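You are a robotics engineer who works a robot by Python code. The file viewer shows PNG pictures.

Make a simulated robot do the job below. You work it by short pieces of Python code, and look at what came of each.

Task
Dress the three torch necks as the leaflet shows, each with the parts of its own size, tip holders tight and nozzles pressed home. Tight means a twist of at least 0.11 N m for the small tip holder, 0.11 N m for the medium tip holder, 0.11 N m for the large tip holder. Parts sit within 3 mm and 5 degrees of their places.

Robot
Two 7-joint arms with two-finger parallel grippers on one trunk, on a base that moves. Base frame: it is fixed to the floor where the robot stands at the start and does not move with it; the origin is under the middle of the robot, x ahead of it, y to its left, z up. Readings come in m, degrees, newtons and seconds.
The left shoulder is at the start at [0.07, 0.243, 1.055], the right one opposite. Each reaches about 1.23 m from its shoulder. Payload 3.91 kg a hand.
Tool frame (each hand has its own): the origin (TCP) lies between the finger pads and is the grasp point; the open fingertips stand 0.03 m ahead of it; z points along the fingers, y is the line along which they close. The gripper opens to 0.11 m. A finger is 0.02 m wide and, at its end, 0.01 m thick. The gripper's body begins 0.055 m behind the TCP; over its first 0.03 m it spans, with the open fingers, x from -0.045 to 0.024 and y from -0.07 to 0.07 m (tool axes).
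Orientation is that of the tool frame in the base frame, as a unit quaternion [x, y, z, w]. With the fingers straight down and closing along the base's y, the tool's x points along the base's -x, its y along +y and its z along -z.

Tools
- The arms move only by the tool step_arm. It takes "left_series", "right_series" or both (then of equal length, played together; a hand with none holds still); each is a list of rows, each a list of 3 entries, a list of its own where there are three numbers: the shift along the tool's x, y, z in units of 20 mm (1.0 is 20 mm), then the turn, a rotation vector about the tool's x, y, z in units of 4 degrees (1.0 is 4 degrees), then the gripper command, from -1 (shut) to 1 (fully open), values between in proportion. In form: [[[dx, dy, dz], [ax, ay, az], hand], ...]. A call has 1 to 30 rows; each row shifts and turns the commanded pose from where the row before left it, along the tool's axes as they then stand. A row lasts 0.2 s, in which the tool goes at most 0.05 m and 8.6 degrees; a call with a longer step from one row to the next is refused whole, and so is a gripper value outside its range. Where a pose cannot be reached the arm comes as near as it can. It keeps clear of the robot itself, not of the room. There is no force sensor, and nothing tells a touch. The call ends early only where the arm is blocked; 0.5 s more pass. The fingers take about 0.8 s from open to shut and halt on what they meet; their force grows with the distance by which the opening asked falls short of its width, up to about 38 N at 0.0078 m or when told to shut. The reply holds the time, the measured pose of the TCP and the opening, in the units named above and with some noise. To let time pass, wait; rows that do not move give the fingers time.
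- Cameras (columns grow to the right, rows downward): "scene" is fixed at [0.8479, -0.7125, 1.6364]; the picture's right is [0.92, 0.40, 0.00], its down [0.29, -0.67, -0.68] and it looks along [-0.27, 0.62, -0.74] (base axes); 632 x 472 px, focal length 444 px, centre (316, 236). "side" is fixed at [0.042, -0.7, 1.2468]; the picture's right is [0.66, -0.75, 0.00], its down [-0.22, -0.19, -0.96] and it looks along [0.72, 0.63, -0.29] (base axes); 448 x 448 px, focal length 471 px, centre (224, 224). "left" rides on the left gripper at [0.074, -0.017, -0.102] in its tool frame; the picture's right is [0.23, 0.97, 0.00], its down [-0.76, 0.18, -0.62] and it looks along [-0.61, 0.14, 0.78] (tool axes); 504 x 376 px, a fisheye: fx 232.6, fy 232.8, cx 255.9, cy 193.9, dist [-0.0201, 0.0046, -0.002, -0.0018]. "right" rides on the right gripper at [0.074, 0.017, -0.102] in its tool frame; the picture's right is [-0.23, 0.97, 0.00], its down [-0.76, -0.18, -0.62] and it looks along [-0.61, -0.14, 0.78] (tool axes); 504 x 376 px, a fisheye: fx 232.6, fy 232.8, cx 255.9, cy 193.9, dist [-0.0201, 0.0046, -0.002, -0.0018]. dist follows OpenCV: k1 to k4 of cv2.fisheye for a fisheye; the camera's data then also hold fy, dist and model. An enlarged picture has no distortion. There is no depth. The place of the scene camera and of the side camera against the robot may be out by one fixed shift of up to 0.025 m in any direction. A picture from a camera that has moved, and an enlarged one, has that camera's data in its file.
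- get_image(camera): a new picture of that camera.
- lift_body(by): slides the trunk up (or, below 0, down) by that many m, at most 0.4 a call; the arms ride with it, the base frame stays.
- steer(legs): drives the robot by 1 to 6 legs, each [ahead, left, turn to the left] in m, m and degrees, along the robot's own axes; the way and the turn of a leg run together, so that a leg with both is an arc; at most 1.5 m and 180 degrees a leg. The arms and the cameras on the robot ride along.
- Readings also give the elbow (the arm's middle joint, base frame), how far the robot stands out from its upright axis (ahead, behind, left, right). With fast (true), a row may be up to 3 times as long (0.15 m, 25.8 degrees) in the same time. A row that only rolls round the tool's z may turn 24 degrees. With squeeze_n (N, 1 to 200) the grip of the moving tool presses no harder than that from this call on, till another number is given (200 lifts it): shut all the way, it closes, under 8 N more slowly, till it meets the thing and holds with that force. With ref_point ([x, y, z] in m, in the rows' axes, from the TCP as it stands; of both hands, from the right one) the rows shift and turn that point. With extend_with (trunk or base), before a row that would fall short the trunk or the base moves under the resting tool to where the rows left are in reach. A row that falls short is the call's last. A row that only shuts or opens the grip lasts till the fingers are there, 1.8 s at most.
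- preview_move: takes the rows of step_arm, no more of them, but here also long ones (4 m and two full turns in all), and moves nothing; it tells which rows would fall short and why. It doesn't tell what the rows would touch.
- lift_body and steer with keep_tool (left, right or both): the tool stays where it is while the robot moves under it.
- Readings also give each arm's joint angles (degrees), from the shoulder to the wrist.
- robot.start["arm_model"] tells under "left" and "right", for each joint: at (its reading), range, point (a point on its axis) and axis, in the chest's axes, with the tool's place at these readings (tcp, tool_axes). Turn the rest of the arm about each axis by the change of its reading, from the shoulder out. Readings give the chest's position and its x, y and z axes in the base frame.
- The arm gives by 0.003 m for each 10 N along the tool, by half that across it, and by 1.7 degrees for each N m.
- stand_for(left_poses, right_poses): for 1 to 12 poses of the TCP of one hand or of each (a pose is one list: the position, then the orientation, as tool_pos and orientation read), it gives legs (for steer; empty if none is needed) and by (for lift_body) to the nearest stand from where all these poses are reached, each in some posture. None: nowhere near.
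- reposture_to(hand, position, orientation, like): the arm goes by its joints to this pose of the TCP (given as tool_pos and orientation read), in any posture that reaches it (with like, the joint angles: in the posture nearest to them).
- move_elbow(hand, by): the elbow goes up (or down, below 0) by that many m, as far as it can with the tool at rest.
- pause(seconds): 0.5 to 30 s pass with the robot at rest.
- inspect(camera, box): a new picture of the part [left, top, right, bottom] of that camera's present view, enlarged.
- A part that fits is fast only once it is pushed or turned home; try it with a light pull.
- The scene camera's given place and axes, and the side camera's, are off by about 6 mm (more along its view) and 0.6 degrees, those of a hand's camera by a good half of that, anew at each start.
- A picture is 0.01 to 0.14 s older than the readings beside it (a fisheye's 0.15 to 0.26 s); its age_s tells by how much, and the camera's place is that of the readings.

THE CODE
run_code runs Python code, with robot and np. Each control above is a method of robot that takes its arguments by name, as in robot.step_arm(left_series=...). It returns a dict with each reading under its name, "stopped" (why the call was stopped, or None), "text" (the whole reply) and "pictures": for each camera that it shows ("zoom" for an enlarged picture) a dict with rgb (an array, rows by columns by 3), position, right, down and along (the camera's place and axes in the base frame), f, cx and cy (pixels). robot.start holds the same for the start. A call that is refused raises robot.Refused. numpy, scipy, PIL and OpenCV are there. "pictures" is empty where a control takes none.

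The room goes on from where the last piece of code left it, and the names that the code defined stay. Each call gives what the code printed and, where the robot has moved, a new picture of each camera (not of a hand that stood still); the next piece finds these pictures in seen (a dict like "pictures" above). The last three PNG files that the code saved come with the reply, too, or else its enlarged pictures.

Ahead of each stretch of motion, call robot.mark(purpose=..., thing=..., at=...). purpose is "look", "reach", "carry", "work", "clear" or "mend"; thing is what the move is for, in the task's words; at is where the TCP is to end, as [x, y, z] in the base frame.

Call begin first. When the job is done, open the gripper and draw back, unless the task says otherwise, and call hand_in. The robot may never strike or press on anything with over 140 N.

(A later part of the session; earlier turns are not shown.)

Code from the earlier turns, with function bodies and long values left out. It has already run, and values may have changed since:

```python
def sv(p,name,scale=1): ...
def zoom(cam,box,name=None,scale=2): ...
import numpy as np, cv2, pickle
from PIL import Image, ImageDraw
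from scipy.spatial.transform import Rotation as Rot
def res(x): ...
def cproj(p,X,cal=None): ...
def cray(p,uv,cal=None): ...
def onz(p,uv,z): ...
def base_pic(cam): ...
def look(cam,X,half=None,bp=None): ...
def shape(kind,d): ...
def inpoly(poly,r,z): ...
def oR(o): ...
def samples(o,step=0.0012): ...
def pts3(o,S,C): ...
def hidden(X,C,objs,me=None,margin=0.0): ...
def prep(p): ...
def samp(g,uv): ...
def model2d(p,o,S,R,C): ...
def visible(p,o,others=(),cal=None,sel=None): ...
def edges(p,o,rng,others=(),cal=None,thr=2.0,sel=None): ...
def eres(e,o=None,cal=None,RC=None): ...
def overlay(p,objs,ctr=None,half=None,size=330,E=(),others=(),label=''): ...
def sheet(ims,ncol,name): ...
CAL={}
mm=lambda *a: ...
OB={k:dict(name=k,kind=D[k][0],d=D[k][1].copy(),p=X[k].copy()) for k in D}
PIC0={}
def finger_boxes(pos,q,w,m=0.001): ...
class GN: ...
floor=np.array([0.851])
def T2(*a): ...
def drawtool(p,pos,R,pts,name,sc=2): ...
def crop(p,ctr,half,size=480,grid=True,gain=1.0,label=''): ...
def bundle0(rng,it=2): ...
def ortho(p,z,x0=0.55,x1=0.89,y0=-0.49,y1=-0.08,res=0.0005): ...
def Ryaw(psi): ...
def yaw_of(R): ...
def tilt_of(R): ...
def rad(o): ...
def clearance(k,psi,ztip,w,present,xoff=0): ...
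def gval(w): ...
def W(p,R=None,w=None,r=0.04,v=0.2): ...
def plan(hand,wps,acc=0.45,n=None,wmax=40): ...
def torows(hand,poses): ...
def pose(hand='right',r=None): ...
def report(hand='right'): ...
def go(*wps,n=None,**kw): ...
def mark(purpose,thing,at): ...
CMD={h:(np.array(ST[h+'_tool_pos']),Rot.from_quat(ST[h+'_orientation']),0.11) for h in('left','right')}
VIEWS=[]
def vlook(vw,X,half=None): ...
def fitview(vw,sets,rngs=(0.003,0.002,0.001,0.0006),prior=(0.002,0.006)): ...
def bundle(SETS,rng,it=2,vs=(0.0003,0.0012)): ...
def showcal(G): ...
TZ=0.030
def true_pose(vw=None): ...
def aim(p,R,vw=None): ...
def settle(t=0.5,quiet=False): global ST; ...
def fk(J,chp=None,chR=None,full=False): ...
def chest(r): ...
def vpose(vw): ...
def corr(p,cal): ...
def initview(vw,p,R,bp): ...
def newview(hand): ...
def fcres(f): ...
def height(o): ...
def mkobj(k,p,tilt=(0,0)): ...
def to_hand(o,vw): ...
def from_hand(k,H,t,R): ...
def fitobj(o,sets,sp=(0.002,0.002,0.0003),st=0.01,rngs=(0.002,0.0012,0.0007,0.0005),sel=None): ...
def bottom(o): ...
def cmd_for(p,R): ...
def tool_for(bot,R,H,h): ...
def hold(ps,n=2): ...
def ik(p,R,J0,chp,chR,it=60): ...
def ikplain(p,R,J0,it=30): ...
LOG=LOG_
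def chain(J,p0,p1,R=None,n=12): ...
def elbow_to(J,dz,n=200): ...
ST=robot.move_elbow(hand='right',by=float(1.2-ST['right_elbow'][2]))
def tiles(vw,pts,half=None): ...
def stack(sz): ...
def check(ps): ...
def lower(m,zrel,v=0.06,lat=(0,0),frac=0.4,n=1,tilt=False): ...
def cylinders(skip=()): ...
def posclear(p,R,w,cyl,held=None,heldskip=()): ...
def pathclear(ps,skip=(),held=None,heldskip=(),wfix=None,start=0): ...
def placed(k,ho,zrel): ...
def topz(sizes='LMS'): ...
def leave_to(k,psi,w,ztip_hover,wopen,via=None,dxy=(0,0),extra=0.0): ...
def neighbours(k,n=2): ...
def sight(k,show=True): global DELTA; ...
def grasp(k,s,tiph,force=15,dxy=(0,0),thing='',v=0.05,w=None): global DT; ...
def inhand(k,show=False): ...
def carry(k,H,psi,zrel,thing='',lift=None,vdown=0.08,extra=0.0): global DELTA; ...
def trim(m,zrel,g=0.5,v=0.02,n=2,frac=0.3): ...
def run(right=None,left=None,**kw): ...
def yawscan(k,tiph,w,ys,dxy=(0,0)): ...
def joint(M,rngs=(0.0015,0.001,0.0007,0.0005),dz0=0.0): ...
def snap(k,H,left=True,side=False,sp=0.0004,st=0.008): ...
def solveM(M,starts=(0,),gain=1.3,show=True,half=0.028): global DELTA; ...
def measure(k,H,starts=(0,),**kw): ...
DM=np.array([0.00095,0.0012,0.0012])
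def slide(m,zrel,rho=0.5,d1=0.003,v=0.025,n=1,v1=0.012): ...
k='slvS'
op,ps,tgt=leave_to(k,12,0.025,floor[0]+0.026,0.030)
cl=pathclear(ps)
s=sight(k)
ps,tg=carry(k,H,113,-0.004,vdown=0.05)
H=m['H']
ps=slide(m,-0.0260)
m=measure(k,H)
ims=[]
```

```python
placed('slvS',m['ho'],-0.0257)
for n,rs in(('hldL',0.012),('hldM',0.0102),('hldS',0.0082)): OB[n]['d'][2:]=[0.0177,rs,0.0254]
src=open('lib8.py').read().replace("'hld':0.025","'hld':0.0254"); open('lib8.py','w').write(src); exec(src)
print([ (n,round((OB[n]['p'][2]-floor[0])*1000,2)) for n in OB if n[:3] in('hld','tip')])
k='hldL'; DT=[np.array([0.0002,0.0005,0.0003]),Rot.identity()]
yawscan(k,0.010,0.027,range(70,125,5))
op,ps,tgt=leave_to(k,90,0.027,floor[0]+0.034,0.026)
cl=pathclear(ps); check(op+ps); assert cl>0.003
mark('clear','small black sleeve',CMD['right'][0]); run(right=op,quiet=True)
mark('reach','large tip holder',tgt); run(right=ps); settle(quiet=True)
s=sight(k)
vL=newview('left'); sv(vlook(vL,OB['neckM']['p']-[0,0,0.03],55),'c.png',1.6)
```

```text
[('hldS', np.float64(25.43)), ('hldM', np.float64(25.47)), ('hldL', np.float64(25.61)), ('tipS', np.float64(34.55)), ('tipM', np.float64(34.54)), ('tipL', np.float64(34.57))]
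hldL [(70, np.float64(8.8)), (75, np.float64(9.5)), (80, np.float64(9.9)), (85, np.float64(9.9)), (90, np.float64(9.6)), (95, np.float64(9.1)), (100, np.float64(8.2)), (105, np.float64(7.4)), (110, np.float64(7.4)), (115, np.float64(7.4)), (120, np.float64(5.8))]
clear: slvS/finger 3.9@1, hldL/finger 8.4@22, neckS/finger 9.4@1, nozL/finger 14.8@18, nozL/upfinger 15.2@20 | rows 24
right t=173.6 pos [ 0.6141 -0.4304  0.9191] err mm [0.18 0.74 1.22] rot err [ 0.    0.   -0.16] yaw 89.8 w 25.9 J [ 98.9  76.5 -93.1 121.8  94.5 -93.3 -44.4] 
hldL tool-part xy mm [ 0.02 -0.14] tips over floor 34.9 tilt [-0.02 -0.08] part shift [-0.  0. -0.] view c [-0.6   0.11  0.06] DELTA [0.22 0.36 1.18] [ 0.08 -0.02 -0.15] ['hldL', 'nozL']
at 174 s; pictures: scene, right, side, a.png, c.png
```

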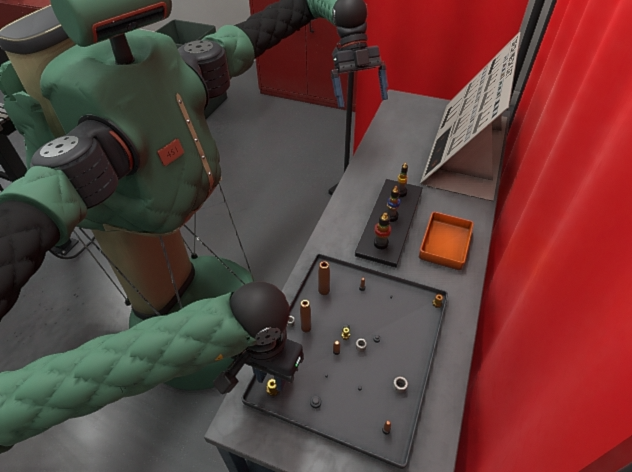

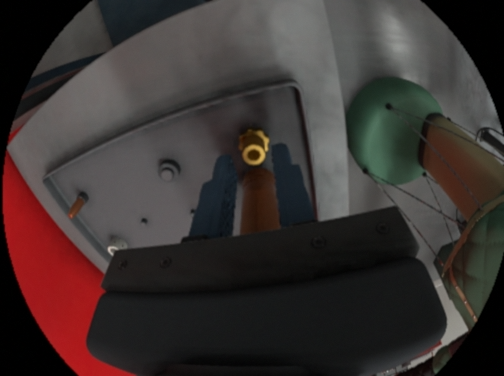

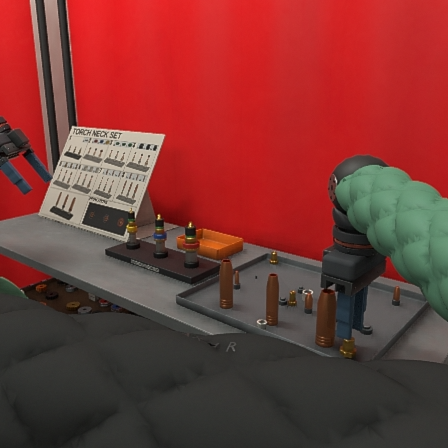

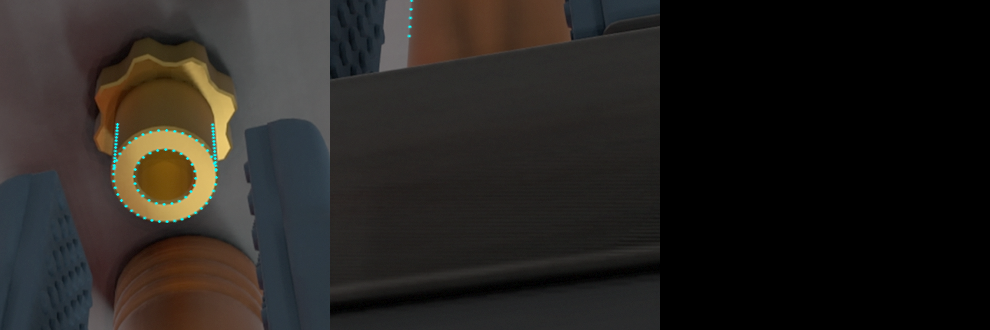

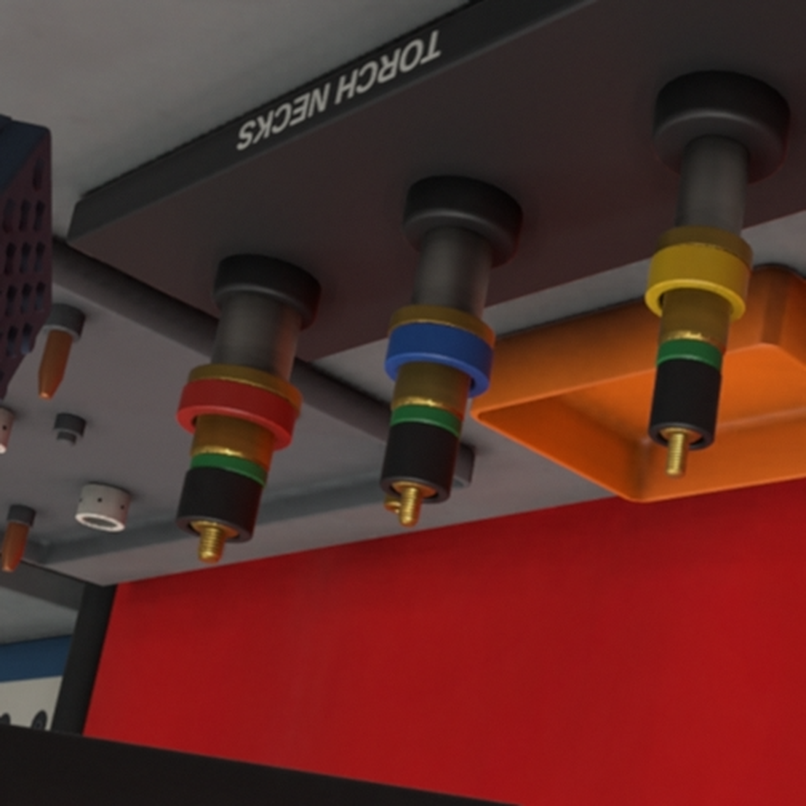

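```python
DT=[np.array([0.0003,0.0005,0.0006]),Rot.identity()]
grasp(k,s,0.0102,force=18,thing='large tip holder')
H=inhand(k); assert abs(ST['right_gripper_width']-2*rad(OB[k]))<0.003 and abs(H[0][1])<0.0007
ps,tg=carry(k,H,113,0.0050,vdown=0.05,lift=1.01)
```

```text
clear: nozL/body 9.7@3, wall 15.1@2, nozL/upfinger 15.2@1 | rows 4
right t=176.5 pos [ 0.6143 -0.4304  0.8943] err mm [0.46 0.7  0.69] rot err [ 0.24  0.24 -0.24] yaw 89.8 w 15.8 J [ 96.9  76.5 -93.7 121.9  93.  -91.4 -44.5] 
hldL in hand [ 0.32 -0.09 14.52] axis [-0.3   0.31] bottom beyond tips 9.9 shift [-0.12  0.54  0.1 ] w 15.8 d 15.9
clear: nozL/held 13.0@4, nozL/upfinger 13.5@1, neckL/finger 14.9@18, nozS/held 35.9@6, nozM/held 42.5@9 | rows 20
at 177 s; pictures: scene, right, side, b.png
```

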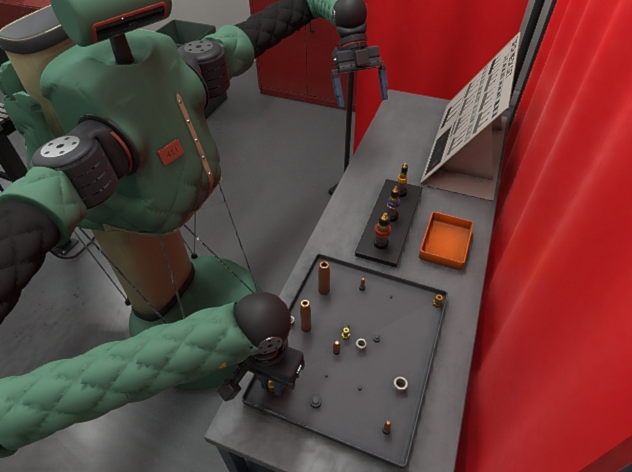

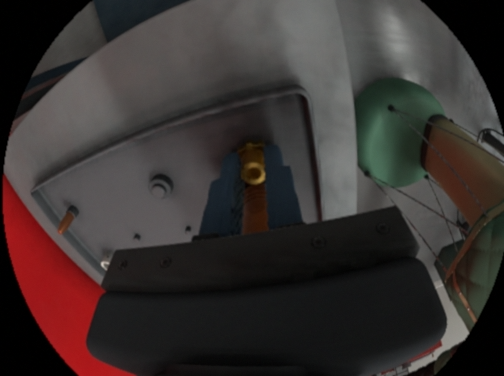

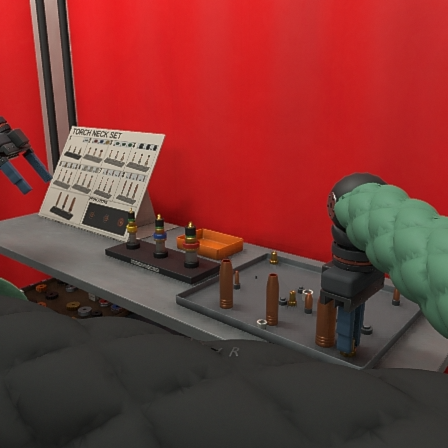

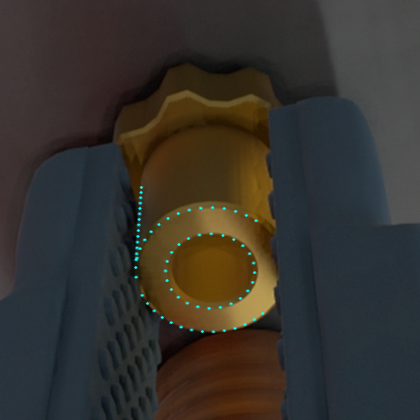

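```python
vh=VIEWS[-1]; p=vh['pics'][-1]; ho=from_hand(k,H,*vpose(vh))
a=crop(p,ho['p']-[0,0,0.008],0.017,800,gain=1.5)[0]
b=crop(s['sets'][0][0],OB[k]['p']-[0,0,0.010],0.017,800,gain=1.5)[0]
Image.fromarray(np.hstack([a,b])).save('a.png'); print(OB[k]['d'])
```

```text
[0.008  0.0048 0.0177 0.012  0.0254]
at 177 s; pictures: a.png
```

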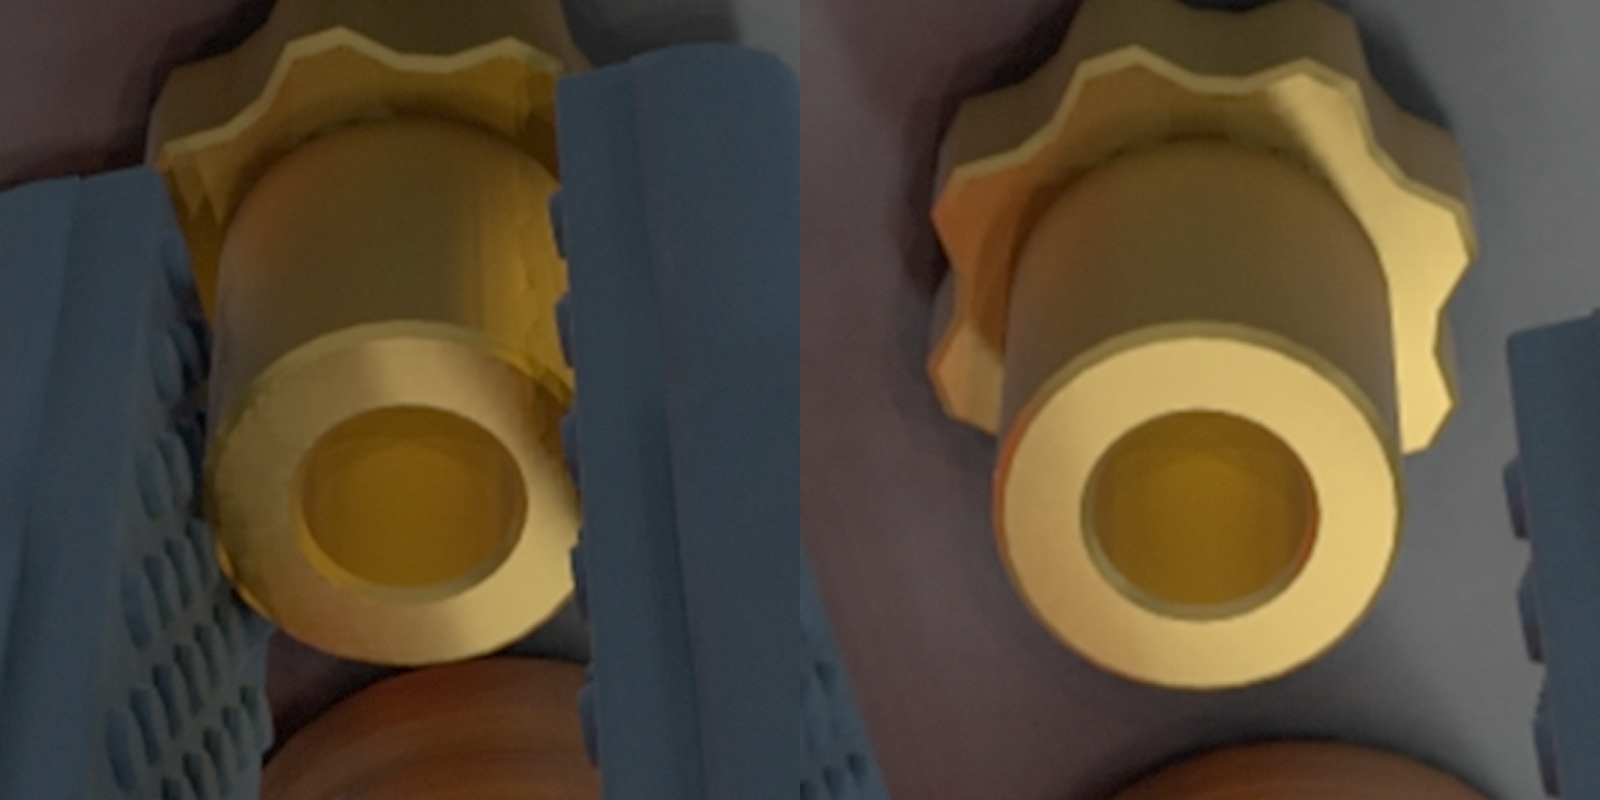

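```python
_shape=shape
def shape(kind,d):
    if kind=='hld':
        ro,ri,l,rs,h=d; c=0.0004
        return [(ri,-c),(ri+c,0),(ro-c,0),(ro,-c),(ro,-l),(rs,-l),(rs,-h),(ri,-h)],[(ro-c,0),(ro,-c),(ri+c,0),(ri,-c),(ro,-l)],[((ro,-c),(ro,-l))]
    return _shape(kind,d)
OB['hldL']['d'][:2]=[0.00825,0.0044]; OB['hldM']['d'][:2]=[0.0068,0.0033]; OB['hldS']['d'][:2]=[0.0055,0.0027]
def score(E,tol=0.0001): return sum((np.abs(eres(e)/e['w'])*e['mpp']<max(tol,0.7*e['mpp'])).sum() for e in E)
def fitdims(n,pics,free,rngs=(0.0005,0.0003,0.00025,0.00025)):
    os_=[mkobj(n,o['p']) for p,o,ot in pics]; d=OB[n]['d']; d0=d.copy(); P0_=[o['p'].copy() for o in os_]
    for rng in rngs:
        G=GN(); G.var('d',d,free=free); G.fac(['d'],lambda:(d-d0)/0.001); E=[]
        for i,((p,_,ot),o) in enumerate(zip(pics,os_)):
            e=edges(p,o,rng,ot)
            if not e: continue
            E.append(e); G.var(i,o['p'],free=[0,1]); G.fac([i],lambda o=o,i=i:(o['p']-P0_[i])/0.001); G.fac([i,'d'],lambda e=e:eres(e)*e['mpp']/0.0002,0.5)
        G.solve(2)
    print(n,np.round(d*1000,2),[np.round((o['p']-q)[:2]*1000,2) for o,q in zip(os_,P0_)]); return os_
allv=[v for v in VIEWS if v['hand']=='right' and 'pics' in v]
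ims=[]
for n in('hldL','hldM','hldS'):
    pics=[]
    for v in allv[:-1]:
        for p in v['pics']:
            uv=cproj(p,OB[n]['p']); Rc,C=corr(p,CAL)
            if np.abs(uv-252).max()<110 and np.linalg.norm(C-OB[n]['p'])<0.22 and (OB[n]['p']-C)@Rc[:,2]>0 and np.abs(v['c']).max()>0: pics.append((p,OB[n],v['fb']))
    pics=pics[-4:]; os_=fitdims(n,pics,[0,1,2])
    ims+=[overlay(p,[o],o['p']-[0,0,0.009],0.017,400,others=ot) for (p,_,ot),o in list(zip(pics,os_))[-1:]]
best=None
for dx in(-0.0004,0,0.0004):
    H2=(H[0]+[dx,-H[0][1],0],H[1]); ho=from_hand(k,H2,*vpose(vh)); E,G=fitobj(ho,[(vh['pics'][-1],vh['fb'])],sp=(0.001,0.001,0.0002),st=0.005,rngs=(0.0005,0.0003,0.00025)); sc=score(E); print(dx,sc,to_hand(ho,vh)[0]*1000,to_hand(ho,vh)[1])
    if best is None or sc>best[0]: best=(sc,ho)
ims.append(overlay(vh['pics'][-1],[best[1]],best[1]['p']-[0,0,0.009],0.017,400,others=vh['fb']))
sheet(ims,4,'a.png')
```

```text
hldL [ 8.32  4.43 17.55 12.   25.4 ] [array([-0.  , -0.06]), array([0.12, 0.02]), array([0.11, 0.07]), array([ 0.01, -0.08])]
hldM [ 6.81  3.42 18.23 10.2  25.4 ] [array([0.16, 0.38]), array([0.19, 0.36])]
hldS [ 5.45  2.91 18.    8.2  25.4 ] [array([0.31, 0.  ]), array([ 0.07, -0.21])]
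-0.0004 100 [ 0.2926  0.1743 14.5306] [-0.0047  0.0056 -1.    ]
0 103 [ 0.3021  0.1742 14.5234] [-0.0047  0.0056 -1.    ]
0.0004 104 [ 0.3166  0.1713 14.5114] [-0.0047  0.0054 -1.    ]
at 177 s; pictures: a.png
```

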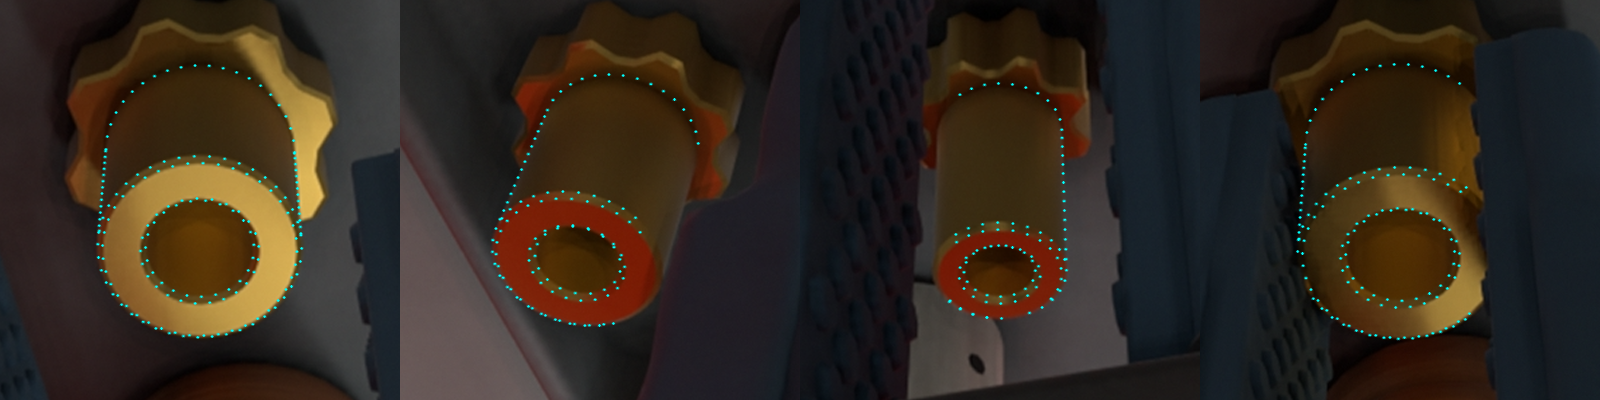

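```python
H=to_hand(best[1],vh)
for n in('hldM','hldS'): OB[n]['d'][2]=0.0178
ps,tg=carry(k,H,113,0.0050,vdown=0.05,lift=1.015)
mark('carry','large tip holder',tg); run(right=ps); settle(quiet=True)
m=measure(k,H,sp=0.00015,st=0.004)
```

```text
clear: nozL/upfinger 13.5@1, nozL/held 14.4@2, neckL/finger 14.9@19, nozS/held 39.1@7, nozM/held 44.6@9 | rows 21
right t=181.0 pos [ 0.6917 -0.025   1.0082] err mm [2.11 0.63 0.2 ] rot err [-0.   -0.   -0.16] yaw 112.8 w 15.7 J [102.7  32.8 -88.9 109.  102.4 -93.7 -36.1] 
hldL bottom-neck top mm [ 0.98 -0.58  4.02] tilt [-0.36  0.04] in-hand change [-0.05  0.04  0.03] | med res  right 0.07(137) right 0.07(118) left 0.22(90) scene 0.09(118)
   view c [0.01 0.05 0.13] DELTA [2.01 0.52 0.25] [ 0.13  0.07 -0.16]
at 182 s; pictures: scene, right, side, a.png
```

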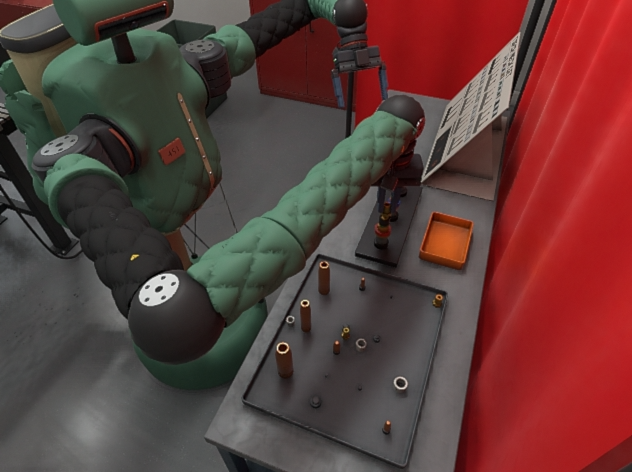

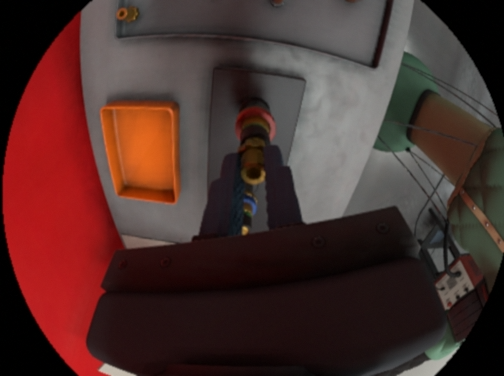

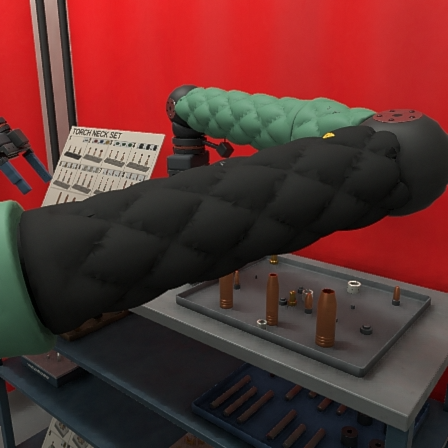

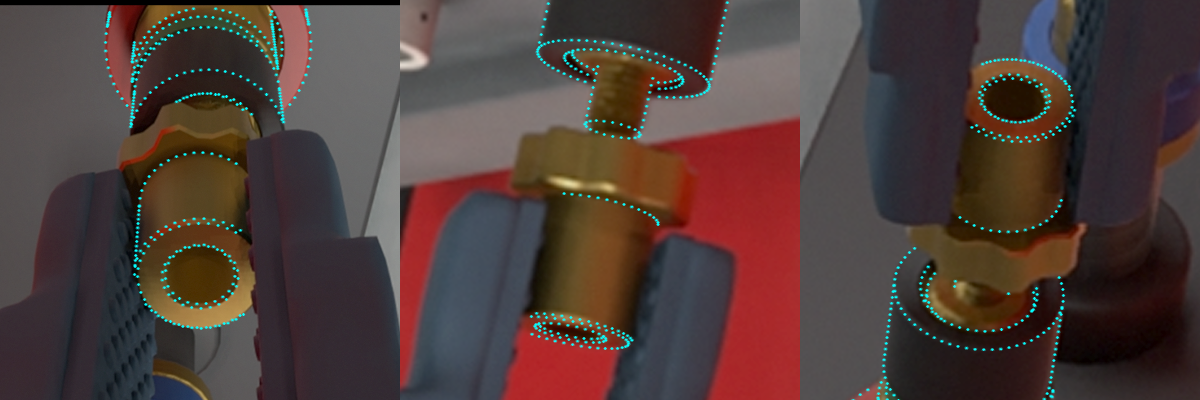

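```python
H=m['H']; ps=slide(m,-0.0030,d1=0.0015,v=0.010,v1=0.008); mark('carry','large tip holder',ps[-1][0]); run(right=ps); settle(quiet=True)
m=measure(k,H,sp=0.0002,st=0.006)
```

```text
right t=182.9 pos [ 0.691  -0.025   1.0015] err mm [1.86 0.39 0.99] rot err [ 0.13  0.19 -0.16] yaw 112.8 w 15.6 J [102.2  32.8 -89.1 109.3 102.  -93.4 -35.9] 
hldL bottom-neck top mm [ 0.04 -0.06 -2.92] tilt [-0.31  0.1 ] in-hand change [0.16 0.03 0.26] | med res  right 0.07(136) right 0.11(92) left 0.22(90) scene 0.08(119)
   view c [-0.35  0.23  0.36] DELTA [1.54 1.   1.06] [ 0.1   0.19 -0.16]
at 183 s; pictures: scene, right, side, a.png
```

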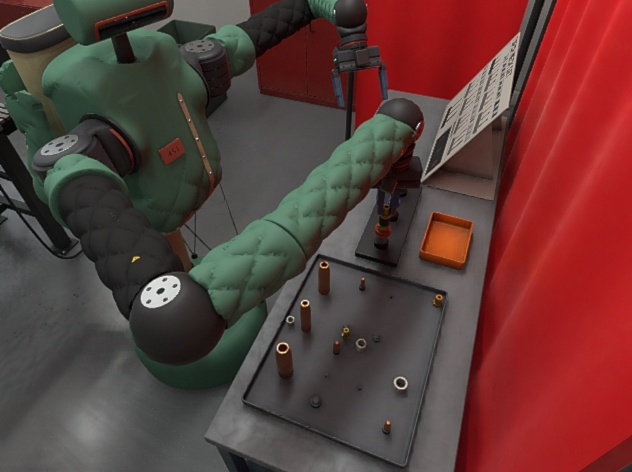

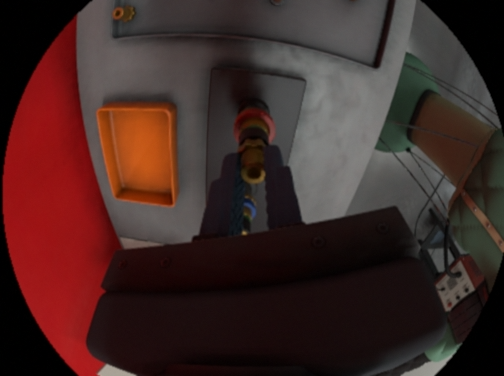

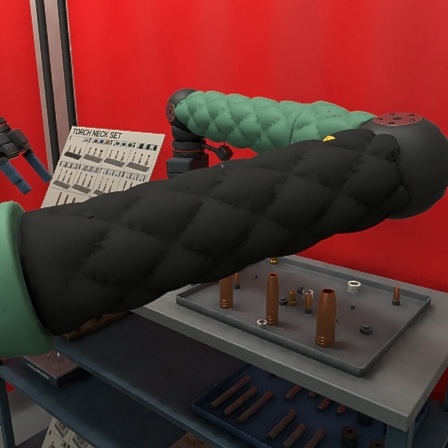

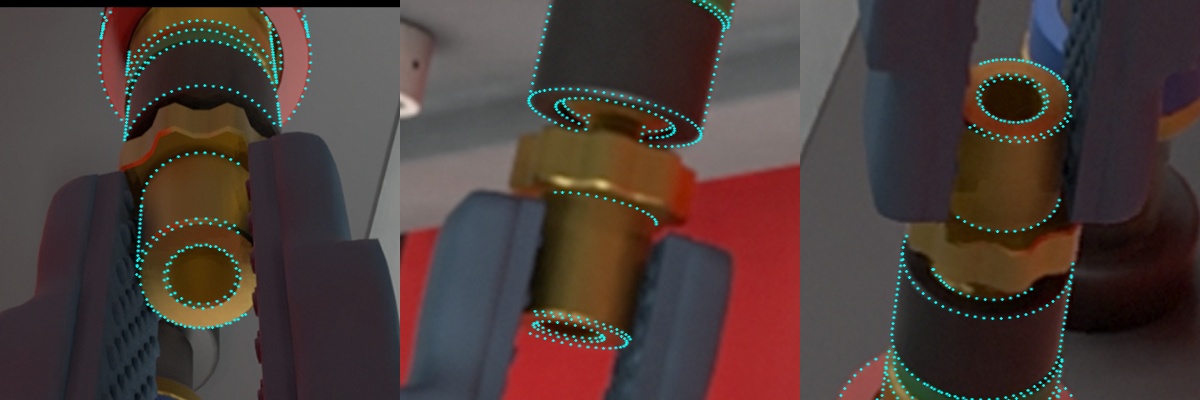

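```python
H=m['H']; c=CMD['right']; ps=hold(plan('right',[W(c[0]+[0,0,-0.0045],v=0.010)]),1); mark('carry','large tip holder',ps[-1][0]); run(right=ps); settle(quiet=True)
m=measure(k,H,sp=0.0003,st=0.006,starts=(0,))
```

```text
right t=184.2 pos [ 0.6909 -0.025   1.0013] err mm [1.76 0.39 5.29] rot err [ 0.25 -0.03 -0.32] yaw 112.7 w 15.4 J [102.1  32.9 -89.  109.3 101.8 -93.3 -35.8] 
hldL bottom-neck top mm [ 0.07  0.01 -3.02] tilt [-0.47 -0.  ] in-hand change [-0.09 -0.08  0.07] | med res  right 0.07(130) right 0.09(92) left 0.22(87) scene 0.08(118)
   view c [-0.3   0.45  0.35] DELTA [1.4  0.86 5.54] [ 0.24 -0.05 -0.26]
at 185 s; pictures: scene, side, a.png
```

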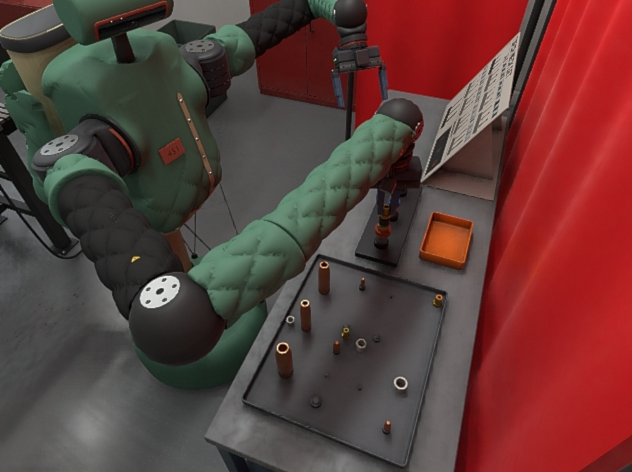

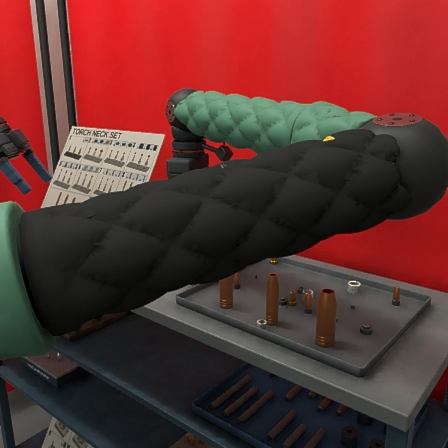

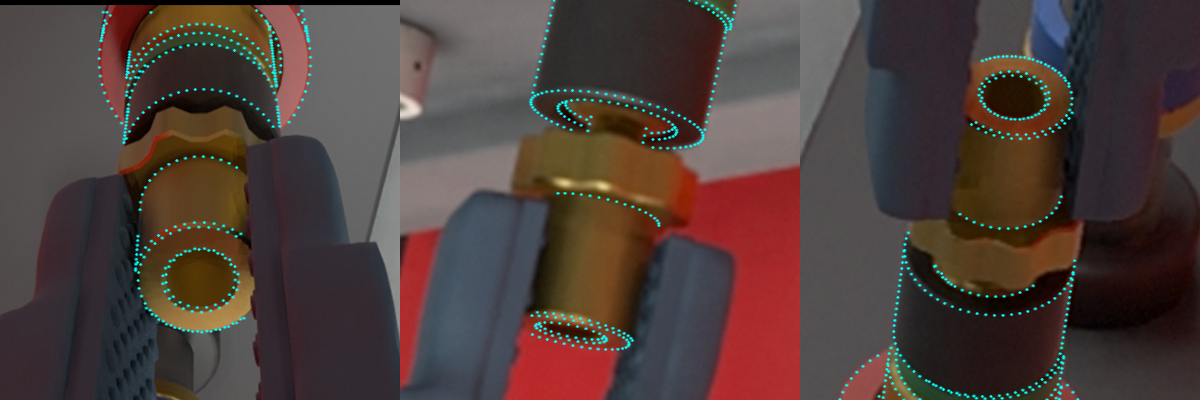

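```python
lib=r'''
def profile(total,vmax=22.0,ramp=(7,14)):
    a=abs(total); r=list(ramp); body=a-2*sum(r)
    if body<=0:
        n=max(int(np.ceil(a/8)),1); st=[a/n]*n
    else:
        n=int(np.ceil(body/vmax)); st=r+[body/n]*n+r[::-1]
    return [np.sign(total)*x for x in st]
def roll(steps,w=None,ref=None,pre=None,post=0,**kw):
    "pure rolls about the tool's z (positive = clockwise seen from above), optionally about a point ref in tool axes"
    global ST
    c=CMD['right']; w=c[2] if w is None else w; rows=[[[0,0,0],[0,0,float(s/4)],gval(w)] for s in steps]+[[[0,0,0],[0,0,0],gval(w)]]*post
    if ref is not None: kw['ref_point']=[float(ref[0]),float(ref[1]),0.0]
    ST=robot.step_arm(right_series=rows,**kw)
    R=c[1]*Rot.from_euler('z',sum(steps),degrees=True); p=c[0].copy()
    if ref is not None: r=np.array([ref[0],ref[1],0]); p=p+c[1].apply(r)-R.apply(r)
    CMD['right']=(p,R,w); LOG.append(({k:v for k,v in ST.items() if k!='pictures'},dict(CMD)))
    if ST['stopped'] or 'short by' in ST['text']: print(ST['text']); raise RuntimeError('roll stopped')
    report()
'''
open('lib14.py','w').write(lib); exec(lib)
H=m['H']; mprev=m; print(H[0]*1000)
mark('work','large tip holder',m['t'])
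roll(profile(200),ref=H[0]); settle(quiet=True)
m=measure(k,H,sp=0.0004,st=0.006)
ims=[crop(q['show'][0],q['ho']['p']-[0,0,0.012],0.02,450,gain=1.4)[0] for q in(mprev,m)]; sheet(ims,2,'b.png')
```

```text
[ 0.3348  0.1597 14.8754]
right t=187.5 pos [ 0.6906 -0.0251  0.9999] err mm [1.62 1.   3.89] rot err [ 0.08 -0.08 -0.08] yaw -87.1 w 14.9 J [ 115.4   31.4 -105.   109.3  109.6  -81.9  160.8] 
hldL bottom-neck top mm [-0.16  0.27 -3.71] tilt [ 0.19 -0.1 ] in-hand change [-0.14 -0.13 -1.15] | med res  right 0.06(113) left 0.27(79) scene 0.09(114)
   view c [-0.33 -0.04 -0.22] DELTA [1.57 1.33 3.7 ] [-0.18 -0.09 -0.17]
at 188 s; pictures: scene, right, side, a.png, b.png
```

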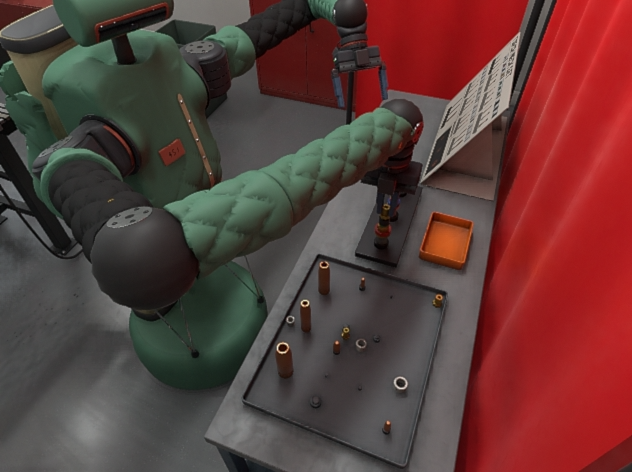

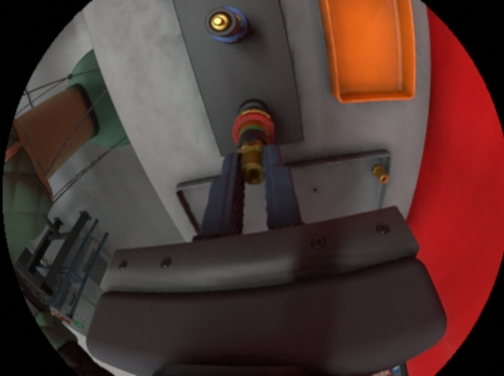

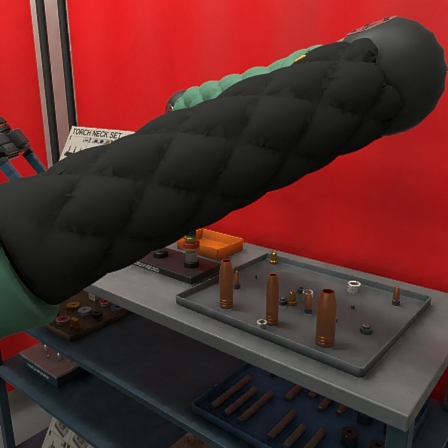

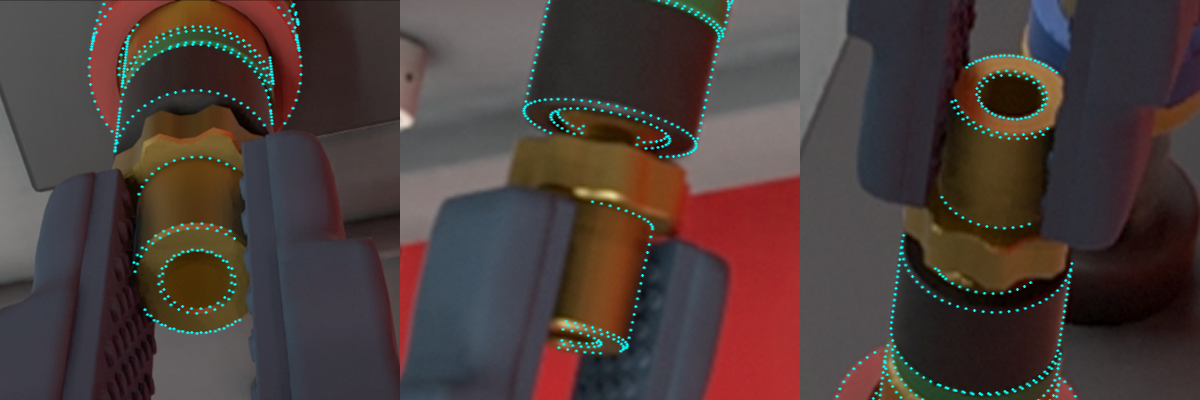

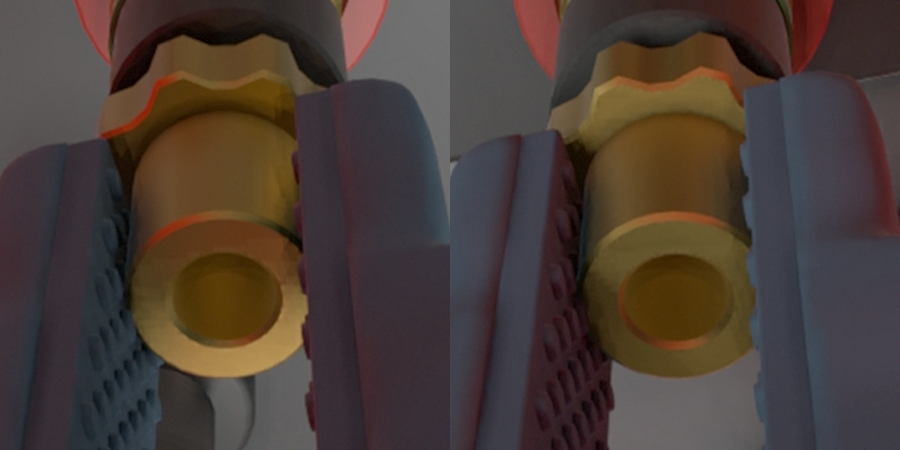

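```python
lib=r'''
def depth(k,z0,name=None,span=0.0016):
    "height of the holder's bottom against the stud's top, from the scene camera"
    nk=OB['neck'+k[-1]]; t,R=pose(); fb=finger_boxes(t,R.as_quat(),ST['right_gripper_width']+0.0015,0.001)
    p=look('scene',nk['p']+[0,0,z0+0.012]); best=None
    for dz in np.arange(-span,span+1e-9,0.0004):
        o=mkobj(k,nk['p']+[0,0,z0+dz+0.0254]); E,G=fitobj(o,[(p,fb)],sp=(0.0002,0.0001,0.001),st=0.002,rngs=(0.0006,0.0005))
        sc=sum((e['w']*(np.abs(eres(e)/e['w'])<0.6)).sum() for e in E)
        if best is None or sc>best[0]: best=(sc,o)
    o=best[1]; z=o['p'][2]-0.0254-nk['p'][2]
    im=(255*(overlay(p,[o],nk['p']+[0,0,0.002],0.024,360,others=fb,label='%.2f'%(z*1000))/255.)**(1/1.3)).astype(np.uint8)
    return z,im
def rewind(k,zb,total,wopen,dn,tiph=0.0104):
    "unload, let go and turn the wrist back, ending on the neck's axis at grip height"
    global ST
    c=CMD['right']; nk=OB['neck'+k[-1]]; tgt=nk['p']+[0,0,zb+tiph+TZ]-dn
    st=profile(-total); R1=c[1]*Rot.from_euler('z',st[0],degrees=True)
    pre=[]
    if tgt[2]-c[0][2]>0.001: pre.append((np.r_[c[0][:2],tgt[2]],c[1],0.0))
    pre+=[((pre[-1][0] if pre else c[0]),c[1],wopen),(tgt,R1,wopen)]
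    rows=torows('right',pre)+[[[0,0,0],[0,0,float(s/4)],gval(wopen)] for s in st[1:]]
    ST=robot.step_arm(right_series=rows); CMD['right']=(tgt,c[1]*Rot.from_euler('z',-total,degrees=True),wopen)
    if ST['stopped'] or 'short by' in ST['text']: print(ST['text']); raise RuntimeError('rewind stopped')
    report()
def stroke(total,force,vmax=22.0):
    global ST
    c=CMD['right']; rows=[[[0,0,0],[0,0,0],-1.0]]+[[[0,0,0],[0,0,float(s/4)],-1.0] for s in profile(total,vmax)]
    ST=robot.step_arm(right_series=rows,squeeze_n=force); CMD['right']=(c[0],c[1]*Rot.from_euler('z',total,degrees=True),0.0)
    if ST['stopped'] or 'short by' in ST['text']: print(ST['text']); raise RuntimeError('stroke stopped')
    report()
'''
open('lib15.py','w').write(lib); exec(lib)
zb,im0=depth(k,-0.0037); print(zb)
dn=np.array([0.0013,0.0010,0.0010]); nk=OB['neckL']
mark('work','large tip holder',nk['p']+[0,0,zb+0.0404])
rewind(k,zb,320,0.029,dn)
z1,im1=depth(k,zb,span=0.0008)
stroke(320,18)
zb,im2=depth(k,zb-0.0011); print(z1,zb)
sheet([im0,im1,im2],3,'a.png')
```

```text
-0.003571742471265571
right t=192.3 pos [ 0.69   -0.0247  1.0005] err mm [0.62 1.14 0.38] rot err [-0.15 -0.2  -0.13] yaw -127.1 w 29.3 J [  96.4   32.5  -82.   109.5   98.3  -98.7 -154.9] 
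right t=197.4 pos [ 0.6912 -0.0252  1.    ] err mm [ 1.82  0.64 -0.12] rot err [-0.    0.16 -0.25] yaw -87.2 w 15.1 J [ 115.2   31.5 -104.6  109.3  109.6  -82.1  160.9] 
-0.003642108015082246 -0.0045179962579835475
at 197 s; pictures: scene, side, a.png
```

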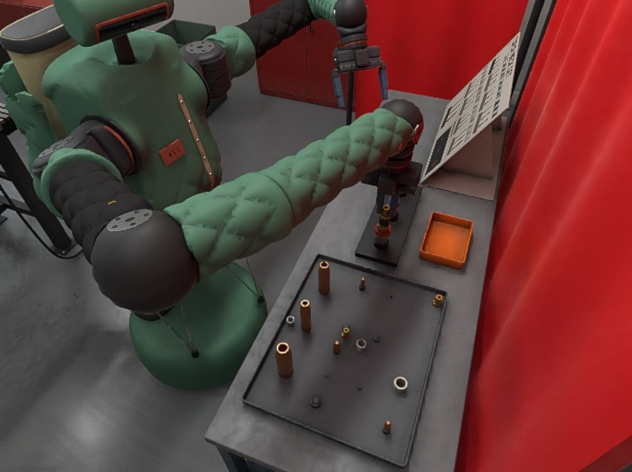

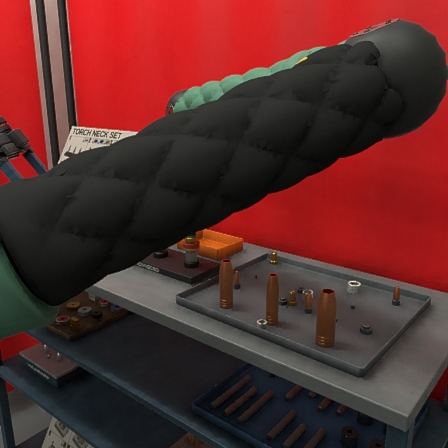

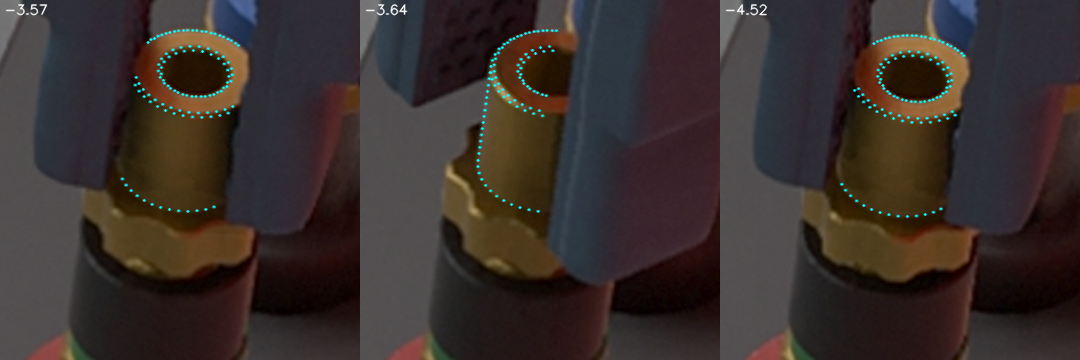

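```python
ims=[]
for i in range(4):
    mark('work','large tip holder',nk['p']+[0,0,zb+0.0404])
    rewind(k,zb-0.0003,320,0.029,dn); stroke(320,18)
    z2,im=depth(k,zb-0.0009,span=0.0008); ims.append(im); print('depth',z2,z2-zb); adv=zb-z2; zb=z2
    if adv<0.0005: break
sheet(ims,4,'a.png')
```

```text
right t=202.0 pos [ 0.6909 -0.0247  0.9997] err mm [1.52 1.14 0.83] rot err [-0.1  -0.05 -0.28] yaw -127.3 w 29.1 J [  96.4   32.4  -82.1  109.3   98.5  -98.6 -154.9] 
right t=206.8 pos [ 0.6915 -0.0237  0.9971] err mm [ 2.12  2.14 -1.77] rot err [ 0.15  0.33 -0.25] yaw -87.2 w 15.0 J [ 114.4   31.6 -104.2  109.3  109.3  -82.2  161.1] 
depth -0.005613241664031765 -0.0010952454060482175
right t=211.1 pos [ 0.6905 -0.0245  0.9988] err mm [1.12 1.34 1.02] rot err [-0.15  0.05 -0.43] yaw -127.4 w 28.8 J [  96.4   32.4  -82.3  109.3   98.5  -98.7 -154.8] 
right t=216.6 pos [ 0.6904 -0.0248  0.9978] err mm [1.02 1.04 0.02] rot err [ 0.   -0.16 -0.41] yaw -87.4 w 15.0 J [ 114.7   31.7 -104.1  109.5  109.   -82.4  161.4] 
depth -0.006741358817360155 -0.0011281171533283896
right t=220.8 pos [ 0.6906 -0.0251  0.9968] err mm [1.22 0.74 0.15] rot err [-0.41  0.05 -0.18] yaw -127.2 w 29.1 J [  96.6   32.4  -82.5  109.3   98.6  -98.6 -154.9] 
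right t=225.6 pos [ 0.6902 -0.0253  0.9964] err mm [ 0.82  0.54 -0.25] rot err [-0.08  0.08 -0.08] yaw -87.1 w 15.1 J [ 113.9   31.6 -103.6  109.3  108.6  -82.9  161.2] 
depth -0.007837347981888843 -0.0010959891645286879
right t=230.0 pos [ 0.6893 -0.0242  0.996 ] err mm [-0.08  1.64  0.45] rot err [-0.31  0.1  -0.13] yaw -127.1 w 28.8 J [  96.2   32.4  -82.   109.4   98.5  -99.  -154.9] 
right t=235.2 pos [ 0.6904 -0.0263  0.9957] err mm [ 1.02 -0.46  0.15] rot err [-0.25  0.24 -0.25] yaw -87.2 w 15.3 J [ 113.5   31.6 -103.4  109.3  108.4  -83.   161.5] 
depth -0.007864662613067397 -2.731463117855437e-05
at 235 s; pictures: scene, right, side, a.png
```

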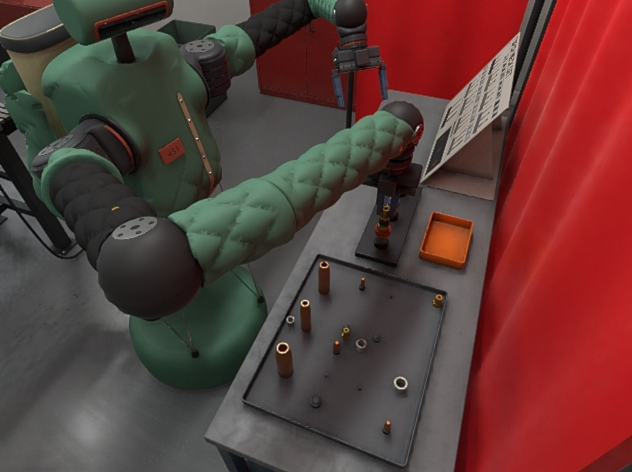

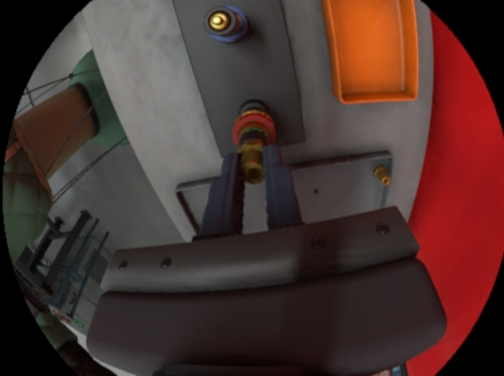

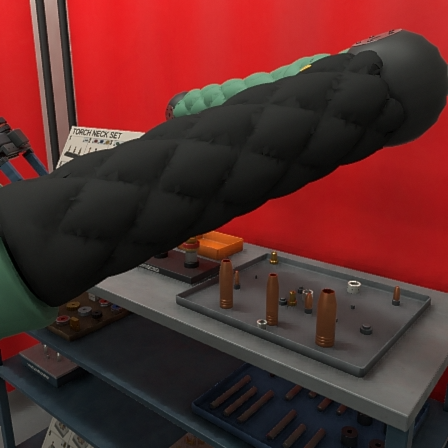

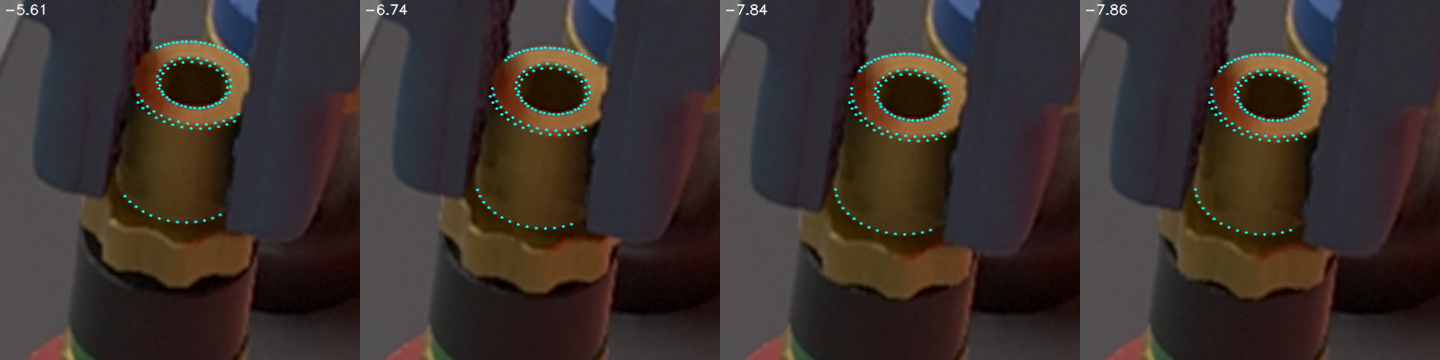

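```python
vL=newview('left'); p=vlook(vL,nk['p']+[0,0,-0.004],32)
a=crop(p,nk['p']+[0,0,-0.005],0.022,600,gain=1.6)[0][::-1,::-1]
p2=look('scene',nk['p']); b=crop(p2,nk['p']+[0,0,-0.003],0.022,600,gain=1.6)[0]
vh=newview('right'); p3=vlook(vh,nk['p']); c_=crop(p3,nk['p']+[0,0,-0.001],0.022,600,gain=1.6)[0]
Image.fromarray(np.hstack([a,b,c_])).save('a.png')
```

```text
at 235 s; pictures: a.png
```

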